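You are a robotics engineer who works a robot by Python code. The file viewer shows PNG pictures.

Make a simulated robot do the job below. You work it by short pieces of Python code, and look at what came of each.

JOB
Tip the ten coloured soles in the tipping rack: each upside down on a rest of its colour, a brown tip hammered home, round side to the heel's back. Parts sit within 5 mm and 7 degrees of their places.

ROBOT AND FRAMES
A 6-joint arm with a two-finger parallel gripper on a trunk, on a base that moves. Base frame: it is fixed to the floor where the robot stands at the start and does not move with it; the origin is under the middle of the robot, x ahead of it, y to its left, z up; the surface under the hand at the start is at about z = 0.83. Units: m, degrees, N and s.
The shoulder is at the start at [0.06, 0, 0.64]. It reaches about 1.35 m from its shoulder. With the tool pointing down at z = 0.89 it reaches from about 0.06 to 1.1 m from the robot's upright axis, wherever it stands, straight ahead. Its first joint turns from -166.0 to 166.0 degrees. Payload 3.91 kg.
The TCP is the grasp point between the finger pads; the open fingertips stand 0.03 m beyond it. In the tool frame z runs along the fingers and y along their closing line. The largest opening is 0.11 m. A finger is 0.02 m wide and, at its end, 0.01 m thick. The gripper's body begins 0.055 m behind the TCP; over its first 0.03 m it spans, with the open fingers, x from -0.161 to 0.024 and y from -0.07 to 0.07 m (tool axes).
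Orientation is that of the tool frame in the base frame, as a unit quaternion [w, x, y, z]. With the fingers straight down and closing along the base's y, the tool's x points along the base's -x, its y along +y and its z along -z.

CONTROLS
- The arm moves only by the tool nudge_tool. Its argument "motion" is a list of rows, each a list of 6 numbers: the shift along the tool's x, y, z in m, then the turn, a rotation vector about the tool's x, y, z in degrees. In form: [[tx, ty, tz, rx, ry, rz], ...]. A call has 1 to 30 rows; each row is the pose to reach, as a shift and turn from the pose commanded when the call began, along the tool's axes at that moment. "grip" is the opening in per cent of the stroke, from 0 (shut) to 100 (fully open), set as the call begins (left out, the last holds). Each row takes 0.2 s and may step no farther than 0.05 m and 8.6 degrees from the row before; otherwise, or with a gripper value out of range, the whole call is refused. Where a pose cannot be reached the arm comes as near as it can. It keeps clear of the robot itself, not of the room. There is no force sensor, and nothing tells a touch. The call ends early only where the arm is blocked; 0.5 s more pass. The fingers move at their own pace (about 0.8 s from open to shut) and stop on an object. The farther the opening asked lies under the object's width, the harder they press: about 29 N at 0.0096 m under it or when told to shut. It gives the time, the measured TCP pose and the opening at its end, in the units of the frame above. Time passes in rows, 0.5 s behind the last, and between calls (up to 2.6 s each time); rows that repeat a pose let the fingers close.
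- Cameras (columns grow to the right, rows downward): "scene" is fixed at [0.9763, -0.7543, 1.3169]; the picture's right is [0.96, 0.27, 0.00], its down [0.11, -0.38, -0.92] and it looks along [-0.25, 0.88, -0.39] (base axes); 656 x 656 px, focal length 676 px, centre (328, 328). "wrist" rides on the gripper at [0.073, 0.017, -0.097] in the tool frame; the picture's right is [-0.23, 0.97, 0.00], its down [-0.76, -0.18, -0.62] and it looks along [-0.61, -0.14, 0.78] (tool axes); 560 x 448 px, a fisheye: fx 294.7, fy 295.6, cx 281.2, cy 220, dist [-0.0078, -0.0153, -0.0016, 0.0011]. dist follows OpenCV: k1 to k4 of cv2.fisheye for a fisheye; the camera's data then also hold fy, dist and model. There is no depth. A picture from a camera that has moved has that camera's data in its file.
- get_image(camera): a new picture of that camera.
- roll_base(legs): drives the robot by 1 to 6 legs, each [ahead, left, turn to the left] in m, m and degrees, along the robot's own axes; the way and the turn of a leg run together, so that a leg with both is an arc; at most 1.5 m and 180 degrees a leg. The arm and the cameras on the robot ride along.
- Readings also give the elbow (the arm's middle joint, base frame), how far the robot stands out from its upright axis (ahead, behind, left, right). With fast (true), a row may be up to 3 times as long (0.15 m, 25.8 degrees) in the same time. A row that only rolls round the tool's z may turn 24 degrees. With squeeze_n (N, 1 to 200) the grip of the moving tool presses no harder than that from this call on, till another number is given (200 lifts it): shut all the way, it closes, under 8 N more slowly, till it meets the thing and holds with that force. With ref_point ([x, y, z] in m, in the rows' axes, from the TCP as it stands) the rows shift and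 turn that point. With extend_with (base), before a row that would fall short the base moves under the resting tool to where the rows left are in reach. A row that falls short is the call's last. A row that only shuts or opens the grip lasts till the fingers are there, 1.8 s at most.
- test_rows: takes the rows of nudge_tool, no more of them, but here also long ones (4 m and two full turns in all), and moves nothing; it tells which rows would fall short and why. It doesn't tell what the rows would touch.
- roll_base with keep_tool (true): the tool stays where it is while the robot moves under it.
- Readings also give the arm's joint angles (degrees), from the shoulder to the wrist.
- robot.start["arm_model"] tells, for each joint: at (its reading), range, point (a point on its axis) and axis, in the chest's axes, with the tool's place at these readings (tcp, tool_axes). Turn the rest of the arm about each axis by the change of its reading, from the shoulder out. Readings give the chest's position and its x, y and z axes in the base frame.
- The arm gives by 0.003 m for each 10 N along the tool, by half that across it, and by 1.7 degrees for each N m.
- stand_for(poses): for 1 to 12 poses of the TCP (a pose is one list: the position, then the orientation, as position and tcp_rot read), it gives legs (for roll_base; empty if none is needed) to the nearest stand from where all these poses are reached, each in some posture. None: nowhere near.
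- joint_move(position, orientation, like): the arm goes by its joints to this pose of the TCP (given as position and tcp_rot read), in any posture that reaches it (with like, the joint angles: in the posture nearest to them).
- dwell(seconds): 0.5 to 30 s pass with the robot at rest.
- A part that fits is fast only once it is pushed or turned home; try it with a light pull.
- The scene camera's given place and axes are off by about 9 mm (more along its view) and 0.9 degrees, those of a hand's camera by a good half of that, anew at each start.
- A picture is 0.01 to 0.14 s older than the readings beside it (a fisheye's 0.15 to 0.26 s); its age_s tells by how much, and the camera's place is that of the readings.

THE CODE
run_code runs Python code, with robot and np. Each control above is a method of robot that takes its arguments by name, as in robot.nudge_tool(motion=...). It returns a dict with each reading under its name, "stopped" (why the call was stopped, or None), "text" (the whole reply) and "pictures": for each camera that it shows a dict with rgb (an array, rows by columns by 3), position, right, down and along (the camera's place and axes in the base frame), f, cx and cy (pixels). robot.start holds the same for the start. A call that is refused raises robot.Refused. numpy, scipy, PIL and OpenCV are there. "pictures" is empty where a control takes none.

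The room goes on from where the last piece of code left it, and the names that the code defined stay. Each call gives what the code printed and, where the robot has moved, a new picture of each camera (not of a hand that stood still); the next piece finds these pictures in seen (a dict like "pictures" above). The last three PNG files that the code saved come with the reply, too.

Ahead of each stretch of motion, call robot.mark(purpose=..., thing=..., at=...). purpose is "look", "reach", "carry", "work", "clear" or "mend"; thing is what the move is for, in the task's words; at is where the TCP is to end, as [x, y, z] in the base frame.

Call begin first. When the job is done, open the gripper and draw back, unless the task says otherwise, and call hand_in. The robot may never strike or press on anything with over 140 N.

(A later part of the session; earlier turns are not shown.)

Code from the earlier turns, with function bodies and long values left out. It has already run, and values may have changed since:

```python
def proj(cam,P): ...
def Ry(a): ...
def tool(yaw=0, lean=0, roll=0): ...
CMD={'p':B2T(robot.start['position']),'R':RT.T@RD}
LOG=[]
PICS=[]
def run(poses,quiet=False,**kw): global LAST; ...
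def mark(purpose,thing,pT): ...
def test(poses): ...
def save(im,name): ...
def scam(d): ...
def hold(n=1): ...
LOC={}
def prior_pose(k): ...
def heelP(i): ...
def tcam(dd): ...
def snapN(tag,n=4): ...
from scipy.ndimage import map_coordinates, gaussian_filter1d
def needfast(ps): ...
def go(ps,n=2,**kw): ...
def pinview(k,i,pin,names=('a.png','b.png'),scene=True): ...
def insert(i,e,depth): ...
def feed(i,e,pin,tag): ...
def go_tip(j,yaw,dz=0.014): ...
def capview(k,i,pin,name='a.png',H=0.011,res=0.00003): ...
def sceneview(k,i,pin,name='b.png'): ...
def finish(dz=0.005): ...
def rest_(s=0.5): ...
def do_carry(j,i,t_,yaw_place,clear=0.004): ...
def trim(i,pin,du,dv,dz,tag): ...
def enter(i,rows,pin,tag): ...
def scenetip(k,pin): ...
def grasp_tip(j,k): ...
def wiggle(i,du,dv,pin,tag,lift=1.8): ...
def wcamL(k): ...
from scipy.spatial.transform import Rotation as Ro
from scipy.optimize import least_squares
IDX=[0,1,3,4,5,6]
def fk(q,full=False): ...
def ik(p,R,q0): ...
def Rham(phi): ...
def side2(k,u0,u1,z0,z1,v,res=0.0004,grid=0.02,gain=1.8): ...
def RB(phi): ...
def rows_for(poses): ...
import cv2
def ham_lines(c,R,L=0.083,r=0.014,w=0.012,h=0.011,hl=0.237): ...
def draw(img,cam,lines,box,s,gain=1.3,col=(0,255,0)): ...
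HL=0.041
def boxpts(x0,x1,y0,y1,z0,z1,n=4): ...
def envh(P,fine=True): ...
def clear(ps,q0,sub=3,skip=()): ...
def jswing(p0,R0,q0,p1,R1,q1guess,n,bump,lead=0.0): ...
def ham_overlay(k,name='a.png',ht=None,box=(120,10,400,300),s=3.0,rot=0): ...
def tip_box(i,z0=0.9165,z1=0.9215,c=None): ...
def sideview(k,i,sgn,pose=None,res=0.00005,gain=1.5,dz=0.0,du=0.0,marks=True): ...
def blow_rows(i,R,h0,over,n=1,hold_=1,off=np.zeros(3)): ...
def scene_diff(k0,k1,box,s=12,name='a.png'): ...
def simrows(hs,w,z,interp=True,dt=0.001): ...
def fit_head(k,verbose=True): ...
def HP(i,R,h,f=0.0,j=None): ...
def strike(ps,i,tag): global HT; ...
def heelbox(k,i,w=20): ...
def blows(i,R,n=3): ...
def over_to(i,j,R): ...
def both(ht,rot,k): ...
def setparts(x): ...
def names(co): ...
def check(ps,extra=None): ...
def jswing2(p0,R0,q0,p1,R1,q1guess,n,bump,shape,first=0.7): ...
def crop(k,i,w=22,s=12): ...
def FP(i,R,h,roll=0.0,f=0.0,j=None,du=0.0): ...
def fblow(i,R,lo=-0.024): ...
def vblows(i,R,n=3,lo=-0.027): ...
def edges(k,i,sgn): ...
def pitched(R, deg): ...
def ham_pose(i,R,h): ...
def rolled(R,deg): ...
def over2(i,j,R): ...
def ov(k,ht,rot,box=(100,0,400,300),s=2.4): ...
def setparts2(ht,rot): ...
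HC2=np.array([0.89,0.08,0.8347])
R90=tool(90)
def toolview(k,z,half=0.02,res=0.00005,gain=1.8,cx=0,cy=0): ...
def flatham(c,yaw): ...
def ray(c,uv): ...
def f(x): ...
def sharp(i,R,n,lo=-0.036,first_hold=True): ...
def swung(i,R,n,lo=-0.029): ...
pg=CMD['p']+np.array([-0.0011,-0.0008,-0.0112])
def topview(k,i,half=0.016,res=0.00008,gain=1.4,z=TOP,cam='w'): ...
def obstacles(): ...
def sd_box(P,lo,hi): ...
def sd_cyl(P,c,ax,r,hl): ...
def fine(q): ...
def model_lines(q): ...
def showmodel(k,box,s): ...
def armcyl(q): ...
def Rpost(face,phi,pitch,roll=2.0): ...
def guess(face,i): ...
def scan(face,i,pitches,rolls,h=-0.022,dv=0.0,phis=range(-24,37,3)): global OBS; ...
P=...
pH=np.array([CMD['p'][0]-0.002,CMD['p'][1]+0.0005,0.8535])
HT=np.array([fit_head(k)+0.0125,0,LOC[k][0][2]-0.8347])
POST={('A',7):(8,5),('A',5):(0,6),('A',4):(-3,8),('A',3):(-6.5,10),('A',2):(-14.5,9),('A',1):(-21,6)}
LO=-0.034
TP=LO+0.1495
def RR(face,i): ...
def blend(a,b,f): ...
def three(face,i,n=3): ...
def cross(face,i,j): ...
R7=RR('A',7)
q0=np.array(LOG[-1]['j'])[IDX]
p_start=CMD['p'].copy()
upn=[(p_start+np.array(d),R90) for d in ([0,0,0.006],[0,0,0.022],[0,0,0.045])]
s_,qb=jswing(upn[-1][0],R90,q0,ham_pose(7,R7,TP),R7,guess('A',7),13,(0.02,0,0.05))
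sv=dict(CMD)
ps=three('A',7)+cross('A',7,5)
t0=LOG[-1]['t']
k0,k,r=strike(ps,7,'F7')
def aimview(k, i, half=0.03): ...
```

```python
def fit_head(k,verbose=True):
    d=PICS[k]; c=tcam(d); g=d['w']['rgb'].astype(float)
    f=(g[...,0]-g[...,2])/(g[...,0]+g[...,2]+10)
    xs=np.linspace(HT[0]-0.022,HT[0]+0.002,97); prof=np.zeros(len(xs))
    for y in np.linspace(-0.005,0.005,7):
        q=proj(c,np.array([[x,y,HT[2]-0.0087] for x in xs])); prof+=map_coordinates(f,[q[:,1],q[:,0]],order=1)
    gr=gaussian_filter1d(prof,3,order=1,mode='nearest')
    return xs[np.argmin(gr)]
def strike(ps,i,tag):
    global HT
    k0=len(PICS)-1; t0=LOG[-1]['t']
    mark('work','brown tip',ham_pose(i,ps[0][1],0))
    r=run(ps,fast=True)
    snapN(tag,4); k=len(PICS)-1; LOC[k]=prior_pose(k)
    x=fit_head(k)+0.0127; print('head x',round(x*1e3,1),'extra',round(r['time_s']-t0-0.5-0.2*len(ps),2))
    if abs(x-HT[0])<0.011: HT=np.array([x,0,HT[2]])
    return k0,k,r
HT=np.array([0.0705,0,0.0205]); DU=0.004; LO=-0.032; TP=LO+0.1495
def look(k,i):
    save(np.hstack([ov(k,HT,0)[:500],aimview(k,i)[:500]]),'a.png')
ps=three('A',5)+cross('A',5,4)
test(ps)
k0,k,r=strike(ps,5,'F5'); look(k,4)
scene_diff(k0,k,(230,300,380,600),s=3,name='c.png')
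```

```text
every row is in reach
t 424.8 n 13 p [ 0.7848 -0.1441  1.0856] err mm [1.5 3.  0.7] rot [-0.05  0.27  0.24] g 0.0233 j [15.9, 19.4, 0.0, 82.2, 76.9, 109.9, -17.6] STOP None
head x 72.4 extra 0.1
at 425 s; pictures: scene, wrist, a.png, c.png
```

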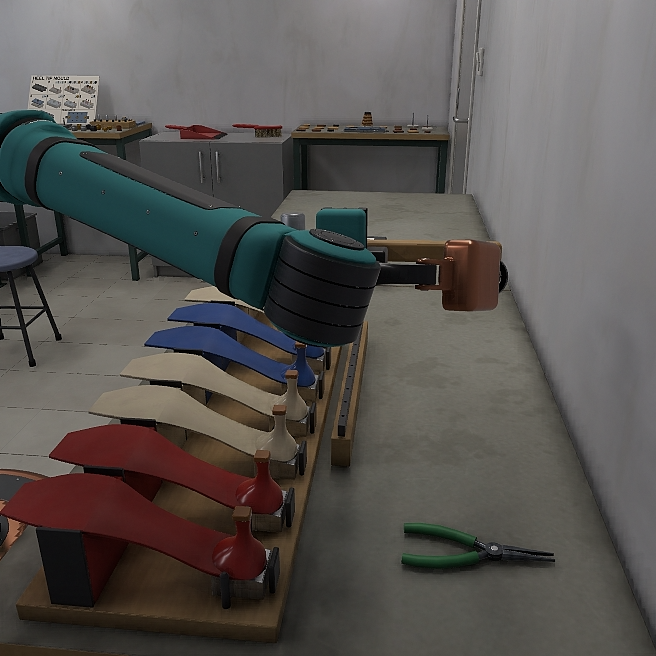

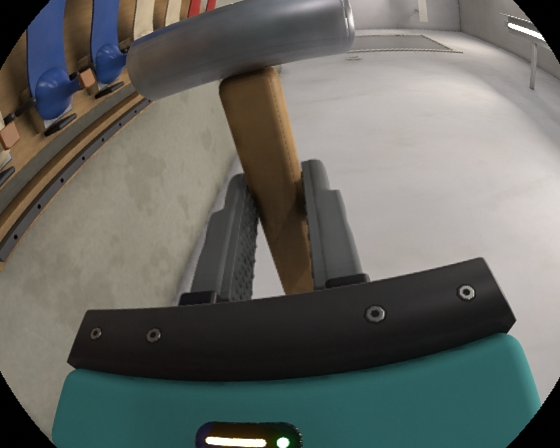

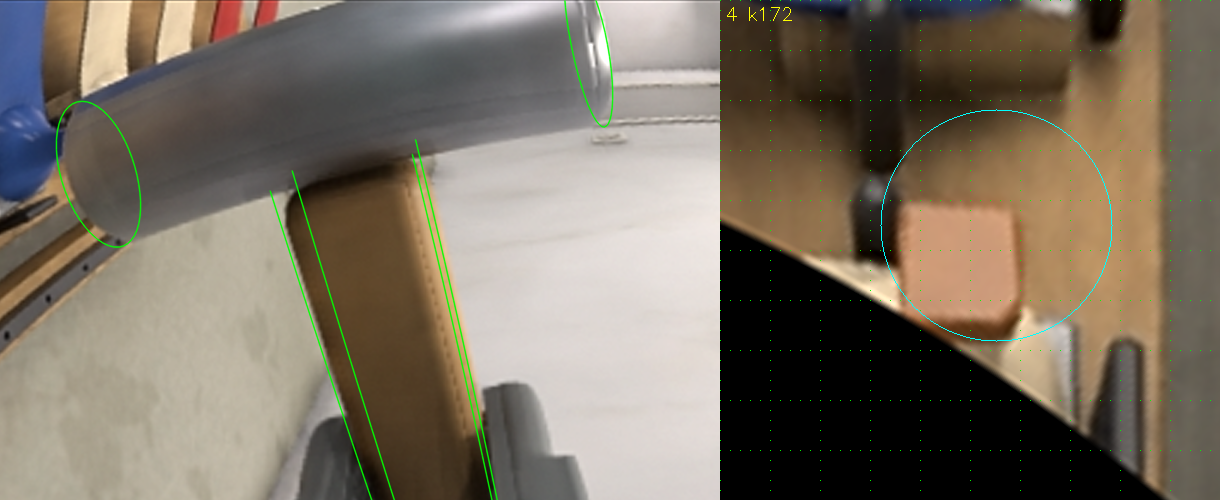

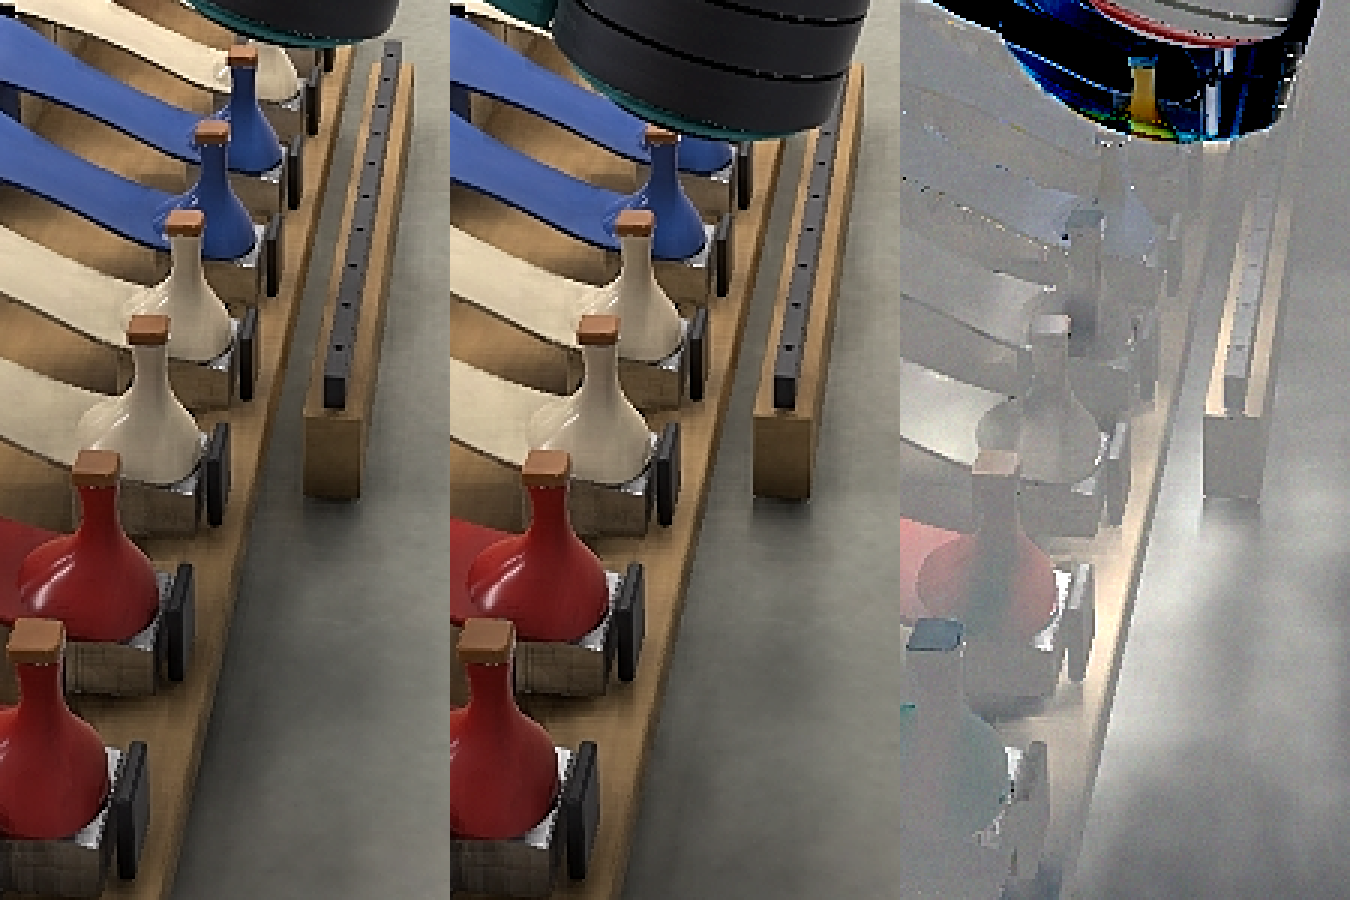

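```python
HT=np.array([HT[0],0,0.0215]); DU=0.003
ps=three('A',4)+cross('A',4,3)
HT[0]+=0.0015
ps+=three('A',3)+cross('A',3,2)
test(ps)
k0,k,r=strike(ps,3,'F43'); look(k,2)
scene_diff(k0,k,(200,340,350,620),s=3,name='c.png')
for i in (2,):
    R=RR('A',i); qt,e=ik(*HP(i,R,TP),guess('A',i)); qb,e=ik(*HP(i,R,-0.027),qt); c=fine(qb)
    print(i,np.round(qt),{n:round(v*1e3) for n,v in c.items()})
```

```text
every row is in reach
t 430.7 n 26 p [ 0.7812 -0.3431  1.0826] err mm [ 1.4  2.5 -2.8] rot [-0.41 -0.37 -0.1 ] g 0.0239 j [29.0, 25.9, 0.0, 72.5, 76.4, 111.7, -15.5] STOP None
head x 76.6 extra 0.2
2 [ 29.  27.  71.  77. 112. -14.] {'fingers': 40, 'palm': 18, 'side': 67, 'cam': 29, 'box': 79, 'stalk': 35, 'flange': 41, 'j5': 80, 'fore': 70}
at 431 s; pictures: scene, wrist, a.png, c.png
```

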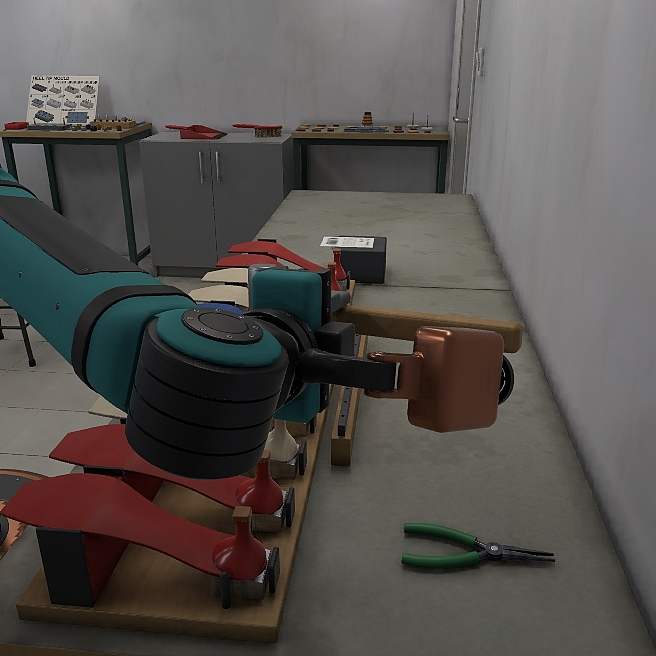

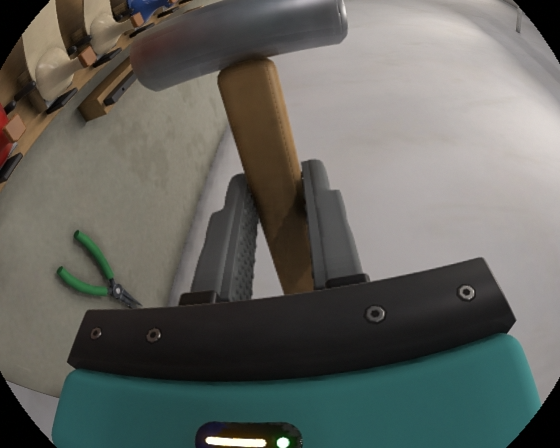

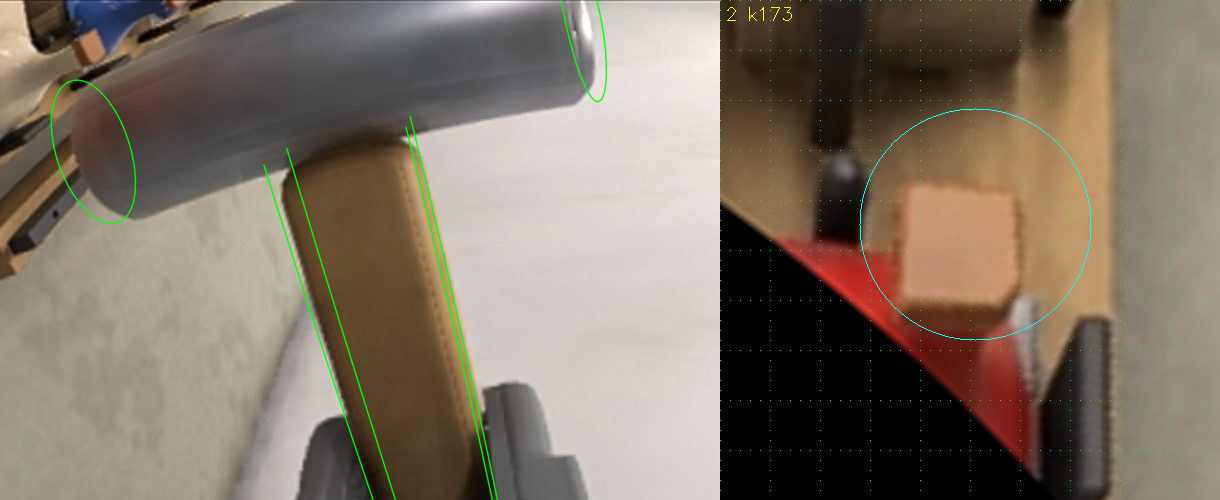

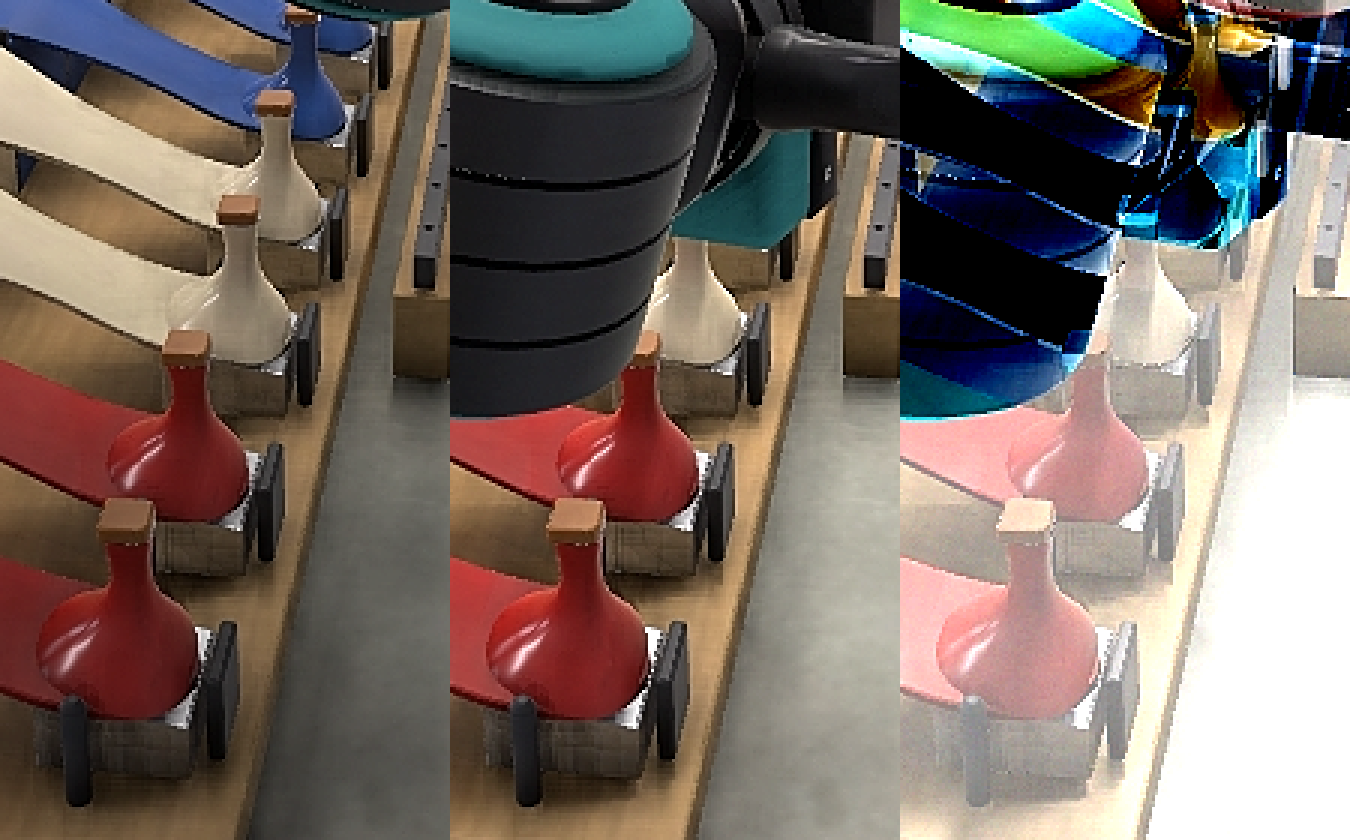

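```python
def sov(k,ht,rot,box,s):
    d=PICS[k]; pt,Rt=LOC[k]; L=[pt+(Rt@P.T).T for P in ham_lines(np.array(ht),Ry(rot),L=0.081,w=0.0115,h=0.009)]
    return draw(d['s']['rgb'],scam(d),L,box,s,gain=1.6)
H=[((0.0755,0,0.029),-8),((0.0755,0,0.029),-3)]
save(np.hstack([ov(k,*h) for h in H]),'a.png')
save(np.vstack([sov(k,*h,(320,280,540,380),6) for h in H]),'b.png')
```

```text
at 431 s; pictures: a.png, b.png
```

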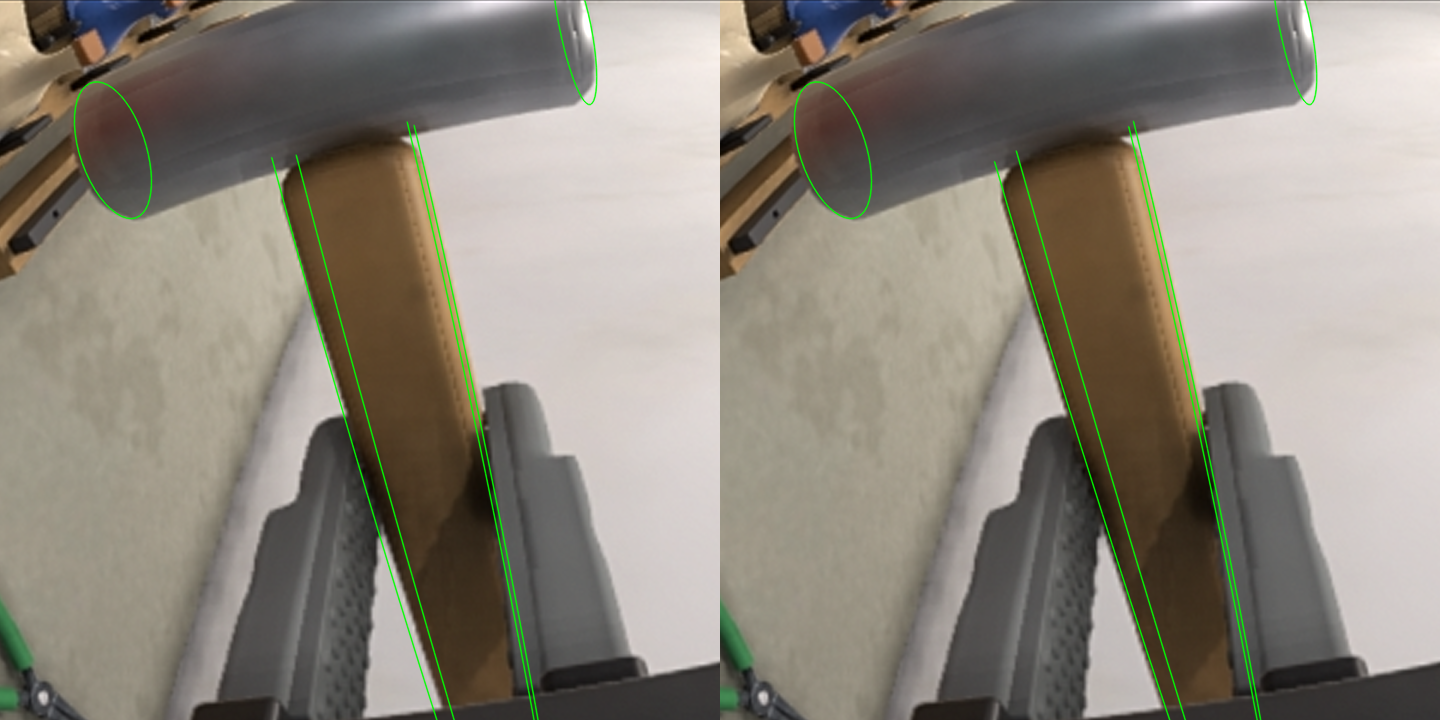

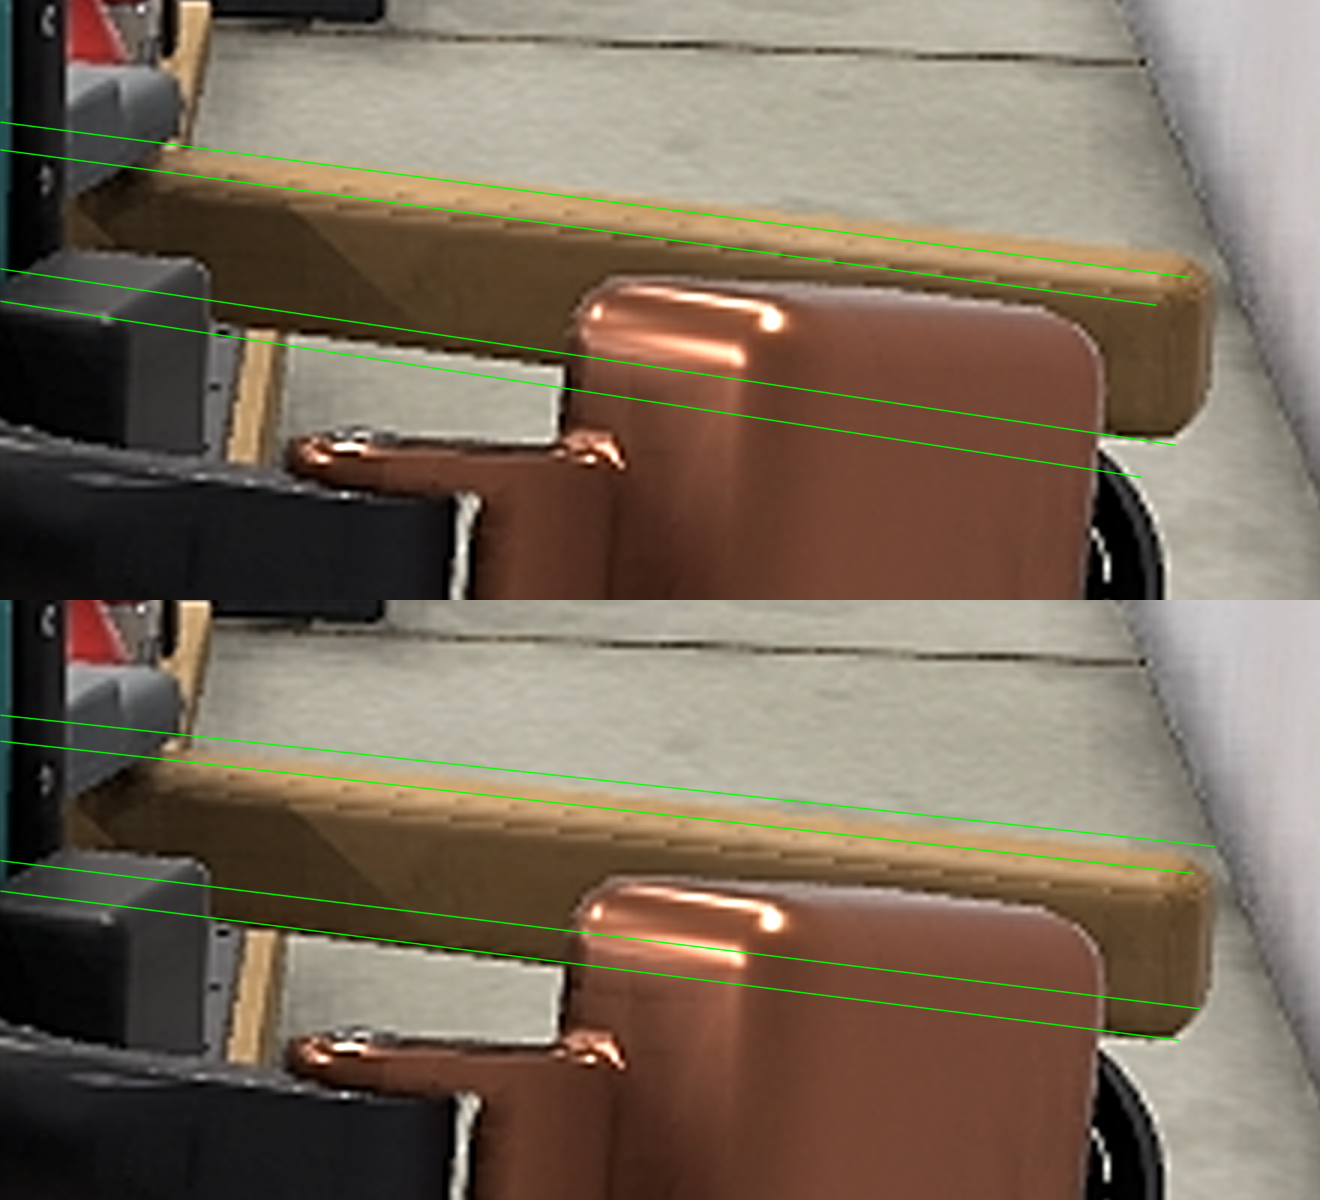

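```python
HT=np.array([0.076,0,0.0295])
POST[('A',2)]=(-16,4); POST[('A',1)]=(-26,-1)
good=True
for i in (2,1):
    R=RR('A',i); qt,e=ik(*HP(i,R,TP),guess('A',i)); qb,e=ik(*HP(i,R,-0.027),qt); c=fine(qb)
    print(i,np.round(qt,1),np.round(qb),{n:round(v*1e3) for n,v in c.items()})
    good&=min(c.values())>0.012 and qt[4]<113.3
print(good)
if good:
    ps=[blend((CMD['p'],CMD['R']),HP(2,RR('A',2),TP),0.8)]+three('A',2)+cross('A',2,1)
    HT[0]+=0.0012
    ps+=three('A',1)+[HP(1,RR('A',1),0.035),HP(1,RR('A',1),0.06)]
    t=test(ps)
    if 'every row' in t['text']:
        k0,k,r=strike(ps,1,'F21')
        save(np.hstack([ov(k,(HT[0]-0.001,0,0.029),-6),ov(k,(HT[0]-0.0015,0,0.033),-8)]),'a.png')
```

```text
2 [ 30.1  26.8  72.9  81.5 112.3 -14.4] [ 30.  30.  83.  76. 110. -29.] {'fingers': 35, 'palm': 13, 'side': 63, 'cam': 25, 'box': 82, 'stalk': 38, 'flange': 48, 'j5': 71, 'fore': 55}
1 [ 36.6  30.4  69.4  87.5 109.8 -12.1] [ 37.  34.  80.  83. 109. -26.] {'fingers': 47, 'palm': 66, 'side': 108, 'cam': 78, 'box': 148, 'stalk': 103, 'flange': 72, 'j5': 51, 'fore': 63}
True
every row is in reach
t 436.9 n 26 p [ 0.7638 -0.4678  1.0245] err mm [-4.7 -2.5 -0.1] rot [-0.28  0.11  0.07] g 0.0235 j [36.9, 30.8, 0.0, 74.3, 85.3, 109.8, -18.1] STOP None
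head x 80.2 extra 0.5
at 437 s; pictures: scene, wrist, a.png
```

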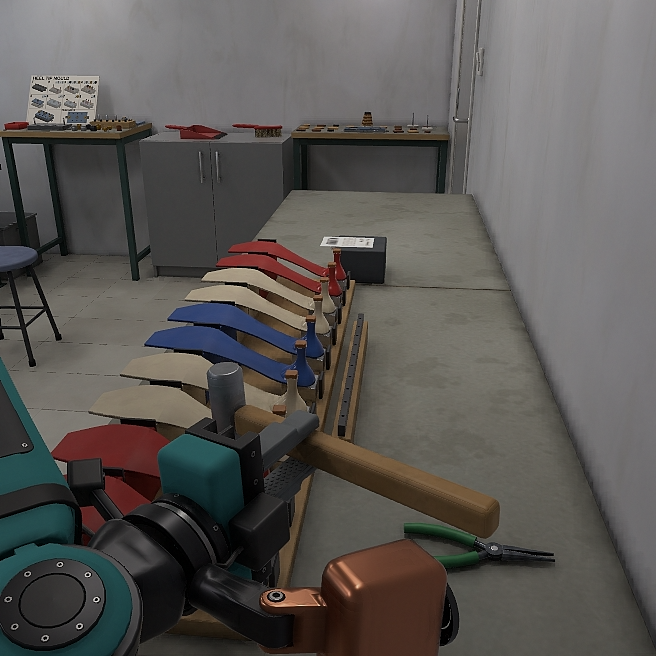

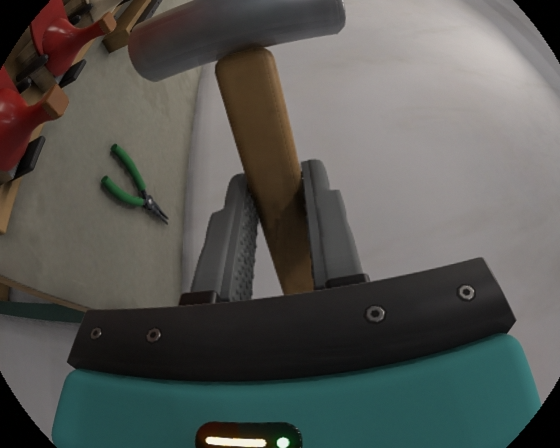

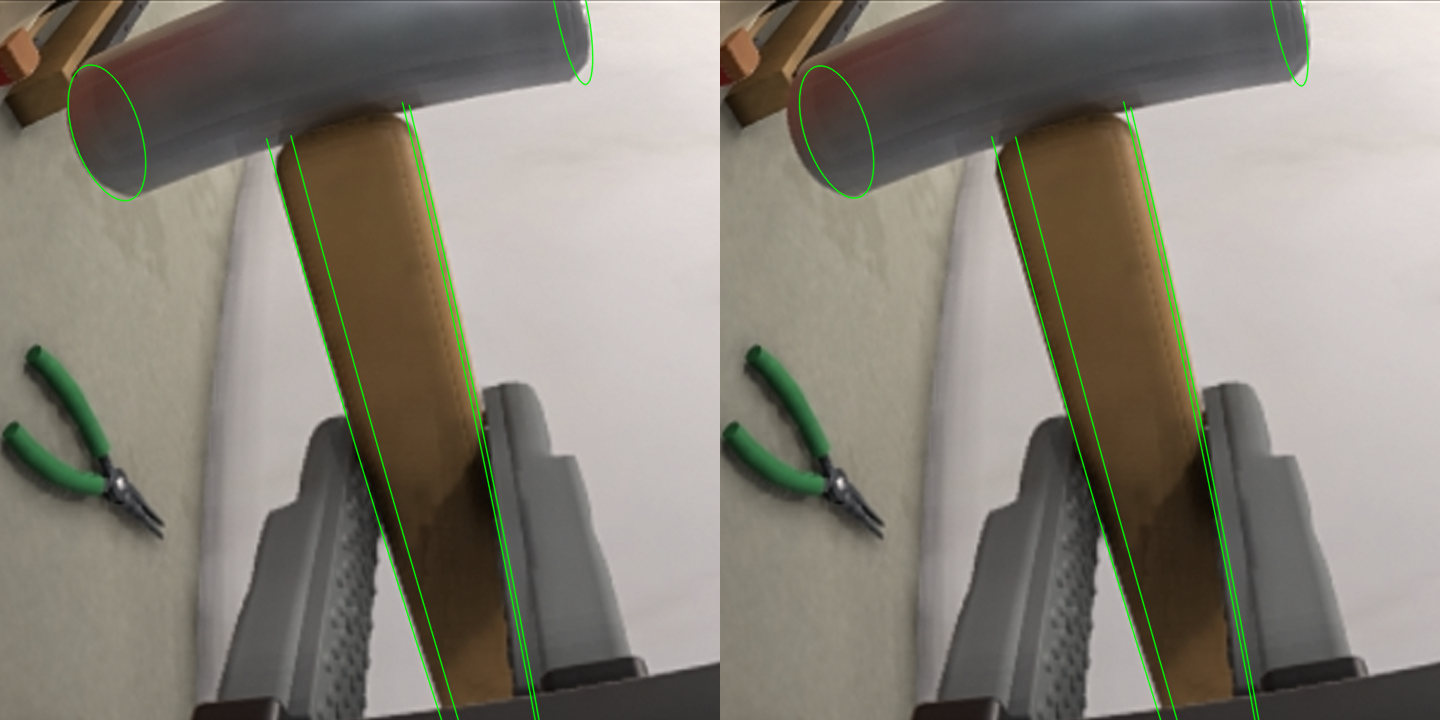

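```python
H=[((0.0795,0,0.029),-6),((0.0795,0,0.029),-4)]
save(np.vstack([sov(k,*h,(190,350,520,550),4) for h in H]),'b.png')
HT=np.array([0.0795,0,0.029]); HROT=-5.5; setparts2(HT,HROT)
R0=tool(0); Rput=R0@Ry(HROT).T
HC3=np.array([0.795,-0.428,0.8347]); pput=HC3-Rput@HT; print(pput,Rput[:,2])
print('fingertip z',(pput+(Rput@np.array([[0.01,0,0.03],[-0.01,0,0.03]]).T).T)[:,2])
q0=np.array(LOG[-1]['j'])[IDX]
for bump in [(0.01,0,0.05),(0.02,0,0.07)]:
    s_,qb=jswing(CMD['p'],CMD['R'],q0,pput+[0,0,0.035],Rput,[17,35,62,0,85,-26],12,bump)
    print(bump,np.round(qb)); Q=clear(s_[:-2],q0)
    an=[np.degrees(Ro.from_matrix(b[1]@a[1].T).magnitude()) for a,b in zip([(CMD['p'],CMD['R'])]+s_[:-1],s_)]; print(np.round(max(an),1))
d=PICS[166]; L=flatham(HC3,0)+[np.array([[0.865,-0.428+s,0.8205],[0.885,-0.428+s,0.8205]]) for s in (-0.033,0.033)]
save(draw(d['s']['rgb'],scam(d),L,(200,480,620,700),3),'a.png')
```

```text
[ 0.8769 -0.428   0.8559] [-0.0958  0.     -0.9954]
fingertip z [0.827  0.8251]
(0.01, 0, 0.05) [ 17.  36.  59.  -2.  90. -26.]
{'head': (21, 271), 'handle': (43, 49), 'fingers': (46, 190), 'palm': (119, 151), 'cam': (141, 251), 'box': (112, 27), 'wrist': (225, 131), 'forearm': (114, 191)}
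q min [ 19.  31.  57.   4.  94. -25.] max [ 36.  36.  73.  84. 109. -16.] max step [2.2 0.7 3.2 9.8 3.3 2.1]
10.5
(0.02, 0, 0.07) [ 17.  36.  59.  -2.  90. -26.]
{'head': (45, 268), 'handle': (49, 46), 'fingers': (52, 187), 'palm': (125, 148), 'cam': (165, 248), 'box': (117, 24), 'wrist': (231, 129), 'forearm': (114, 188)}
q min [ 18.  32.  54.   4.  94. -25.] max [ 36.  36.  73.  84. 109. -14.] max step [ 2.2  1.   4.1 10.   4.1  2.7]
10.5
at 437 s; pictures: b.png, a.png
```

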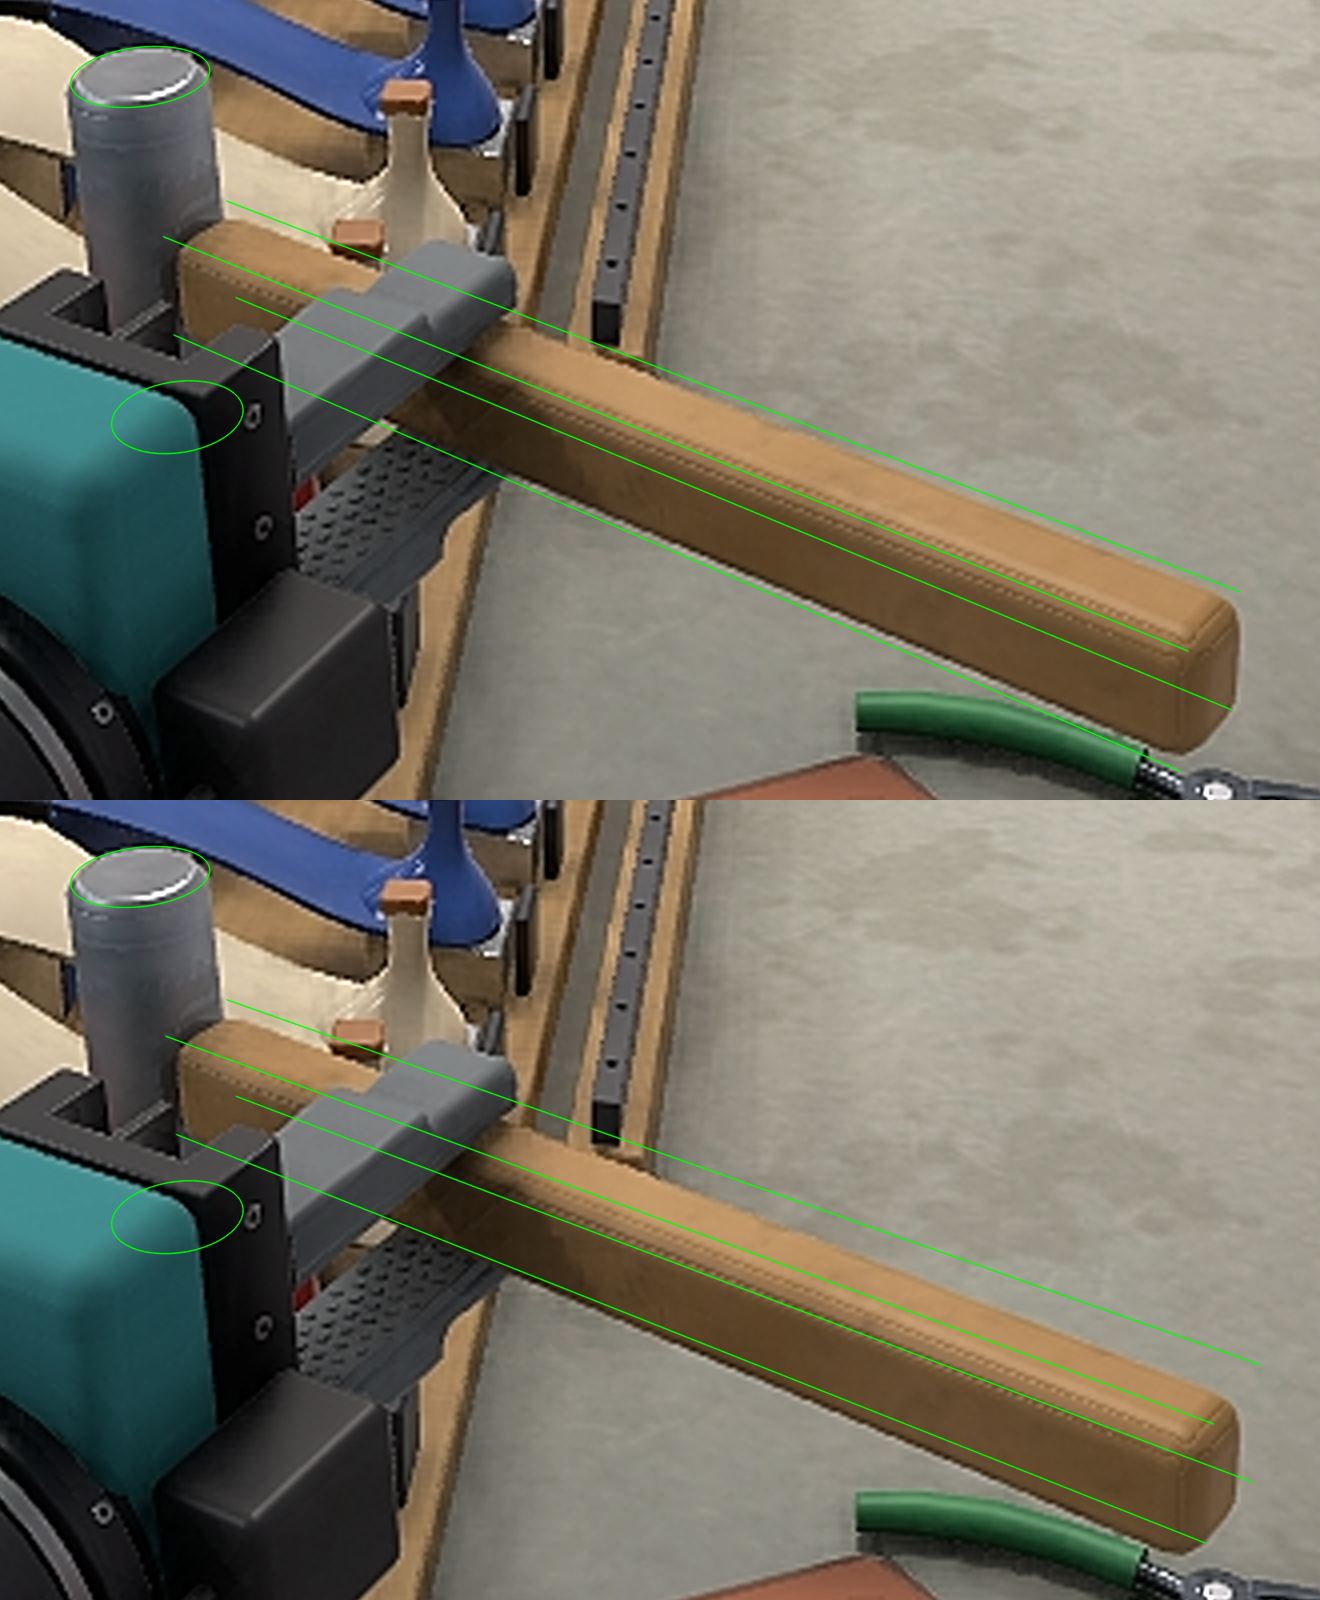

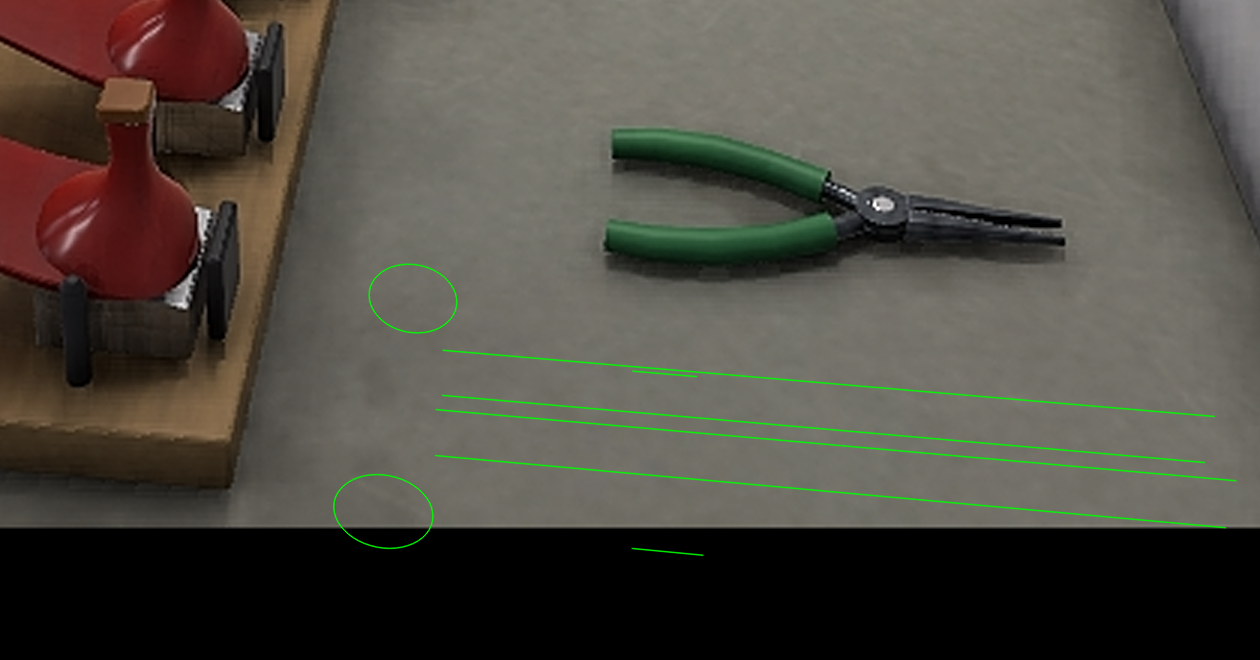

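```python
HROT=-6.0; setparts2(HT,HROT); Rput=R0@Ry(HROT).T
HC3=np.array([0.786,-0.420,0.8347]); pput=HC3-Rput@HT
s_,qb=jswing(CMD['p'],CMD['R'],q0,pput+[0,0,0.035],Rput,[17,35,62,0,85,-26],12,(0.012,0,0.075))
ps=s_[:-1]+[(pput+[0,0,dz],Rput) for dz in (0.028,0.014,0.005,0.0012)]
Q=clear(ps[:-4],q0)
mark('carry','hammer',pput)
r=go(ps,1)
snapN('put3',2); k=len(PICS)-1; LOC[k]=prior_pose(k)
save(ov(k,HT,HROT),'b.png')
pH=np.array([HC3[0]+0.050,HC3[1],0.8535])
mark('reach','hammer',pH)
r=run(hold(1),grip=33)
a_=(CMD['p'].copy(),CMD['R'].copy())
r=run([blend(a_,(pH,R0),f) for f in (0.25,0.75,1.0)])
snapN('ham6a',4); k=len(PICS)-1; LOC[k]=prior_pose(k)
save(toolview(k,LOC[k][0][2]-0.8347,half=0.05,res=0.0001,gain=1.4,cx=0.03),'a.png')
```

```text
{'head': (35, 277), 'handle': (39, 53), 'fingers': (43, 194), 'palm': (107, 154), 'cam': (159, 253), 'box': (99, 29), 'wrist': (220, 130), 'forearm': (114, 190)}
q min [ 17.  31.  56.  -1.  91. -26.] max [ 36.  35.  73.  84. 109. -14.] max step [2.2 0.7 3.7 9.9 4.1 2.6]
t 440.5 n 16 p [ 0.8688 -0.4196  0.8555] err mm [ 0.7  0.4 -0.9] rot [ 0.12 -0.26 -0.17] g 0.0235 j [17.0, 34.2, 0.0, 64.6, -2.4, 86.1, -26.0] STOP None
t 441.1 n 1 p [ 0.8698 -0.4177  0.8572] err mm [1.7 2.3 0.8] rot [ 0.13 -0.03 -0.16] g 0.0368 j [16.9, 34.3, 0.0, 64.4, -2.5, 86.4, -25.9] STOP None
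t 443.0 n 3 p [ 0.8349 -0.4204  0.8507] err mm [-1.1 -0.4 -2.8] rot [ 0.1  -0.12 -0.17] g 0.0368 j [18.6, 29.0, 0.0, 73.6, 0.2, 77.0, -27.9] STOP None
at 443 s; pictures: scene, wrist, b.png, a.png
```

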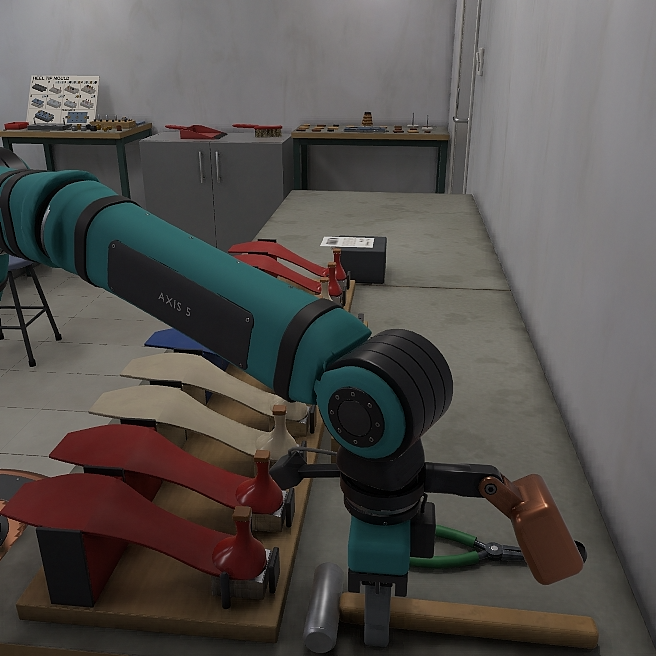

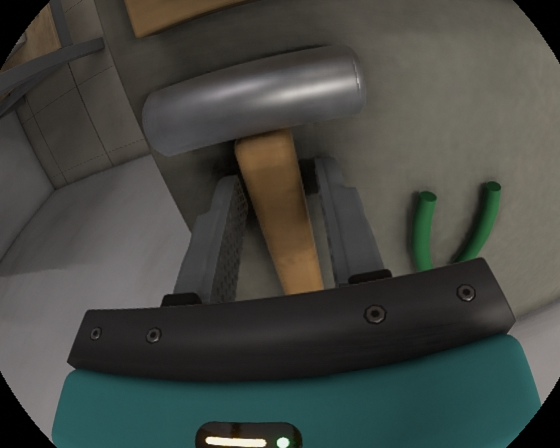

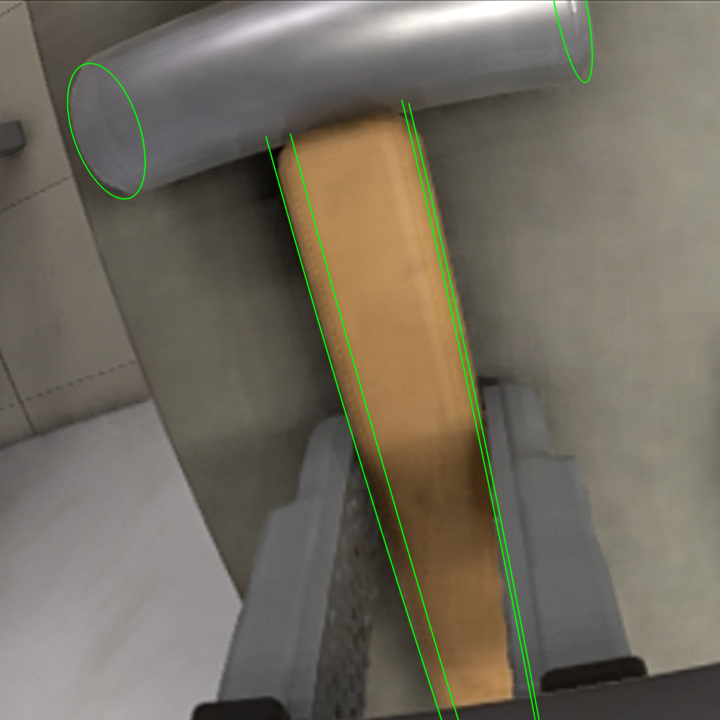

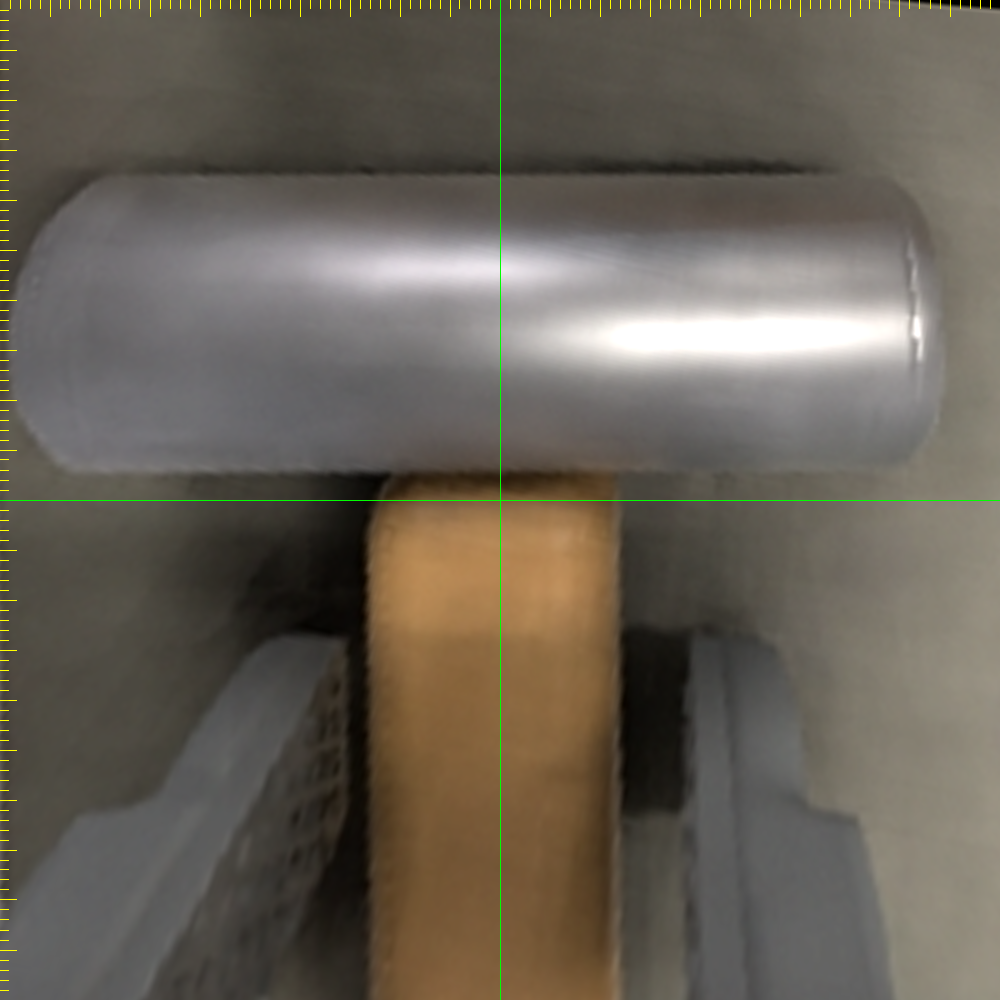

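```python
r=run(hold(1),grip=0)
snapN('ham6g',4); k=len(PICS)-1; LOC[k]=prior_pose(k)
HT=np.array([0.0477,0,0.0175]); HT[0]=fit_head(k)+0.0125; print(HT); HROT=0; setparts2(HT,0)
save(ov(k,HT,0,box=(100,20,400,300),s=3),'b.png')
for i in (1,2,3): scan('B',i,(0,3),(0,2),h=-0.027,phis=range(20,44,2))
HTs=HT.copy(); HT=HT+[0.008,0,0]
for i in (10,9,8,5,4): scan('B',i,(0,3),(0,),h=-0.027,dv=0.68,phis=range(20,44,2))
HT=HTs
# things on the floor to the left: the stool's feet
c=scam(PICS[166])
def floorpt(uv):
    s=least_squares(lambda x: proj(c,np.array([[x[0],x[1],0.0]]))[0]-uv,[0,1.0]); return np.round(s.x,2)
print('stool feet',floorpt([32,365]),floorpt([58,339]),'far table leg',floorpt([135,280]),'cabinet',floorpt([155,276]))
```

```text
t 443.6 n 1 p [ 0.8348 -0.4205  0.8511] err mm [-1.2 -0.5 -2.4] rot [ 0.11 -0.01 -0.17] g 0.0236 j [18.6, 29.0, 0.0, 73.6, 0.2, 77.1, -27.9] STOP None
[0.049  0.     0.0175]
B 1 dv 0.0 p0: 27 mm phi 40 roll 0 cam J5 113 | p3: 27 mm phi 40 roll 0 cam J5 112
B 2 dv 0.0 p0: 15 mm phi 32 roll 0 cam J5 112 | p3: 16 mm phi 34 roll 0 cam J5 113
B 3 dv 0.0 p0: 4 mm phi 20 roll 2 palm J5 108 | p3: 8 mm phi 20 roll 2 cam J5 107
B 10 dv 0.68 p0: -7 mm phi 20 roll 0 palm J5 105 | p3: -3 mm phi 28 roll 0 palm J5 111
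B 9 dv 0.68 p0: 19 mm phi 36 roll 0 cam J5 113 | p3: 25 mm phi 36 roll 0 cam J5 112
B 8 dv 0.68 p0: 28 mm phi 42 roll 0 cam J5 112 | p3: 29 mm phi 40 roll 0 cam J5 110
B 5 dv 0.68 p0: 4 mm phi 20 roll 0 palm J5 77 | p3: 7 mm phi 26 roll 0 palm J5 82
B 4 dv 0.68 p0: 2 mm phi 20 roll 0 fore J5 72 | p3: 7 mm phi 20 roll 0 palm J5 72
stool feet [-0.75  1.61] [-0.77  1.89] far table leg [-0.73  2.76] cabinet [-0.63  2.85]
at 444 s; pictures: scene, wrist, b.png
```

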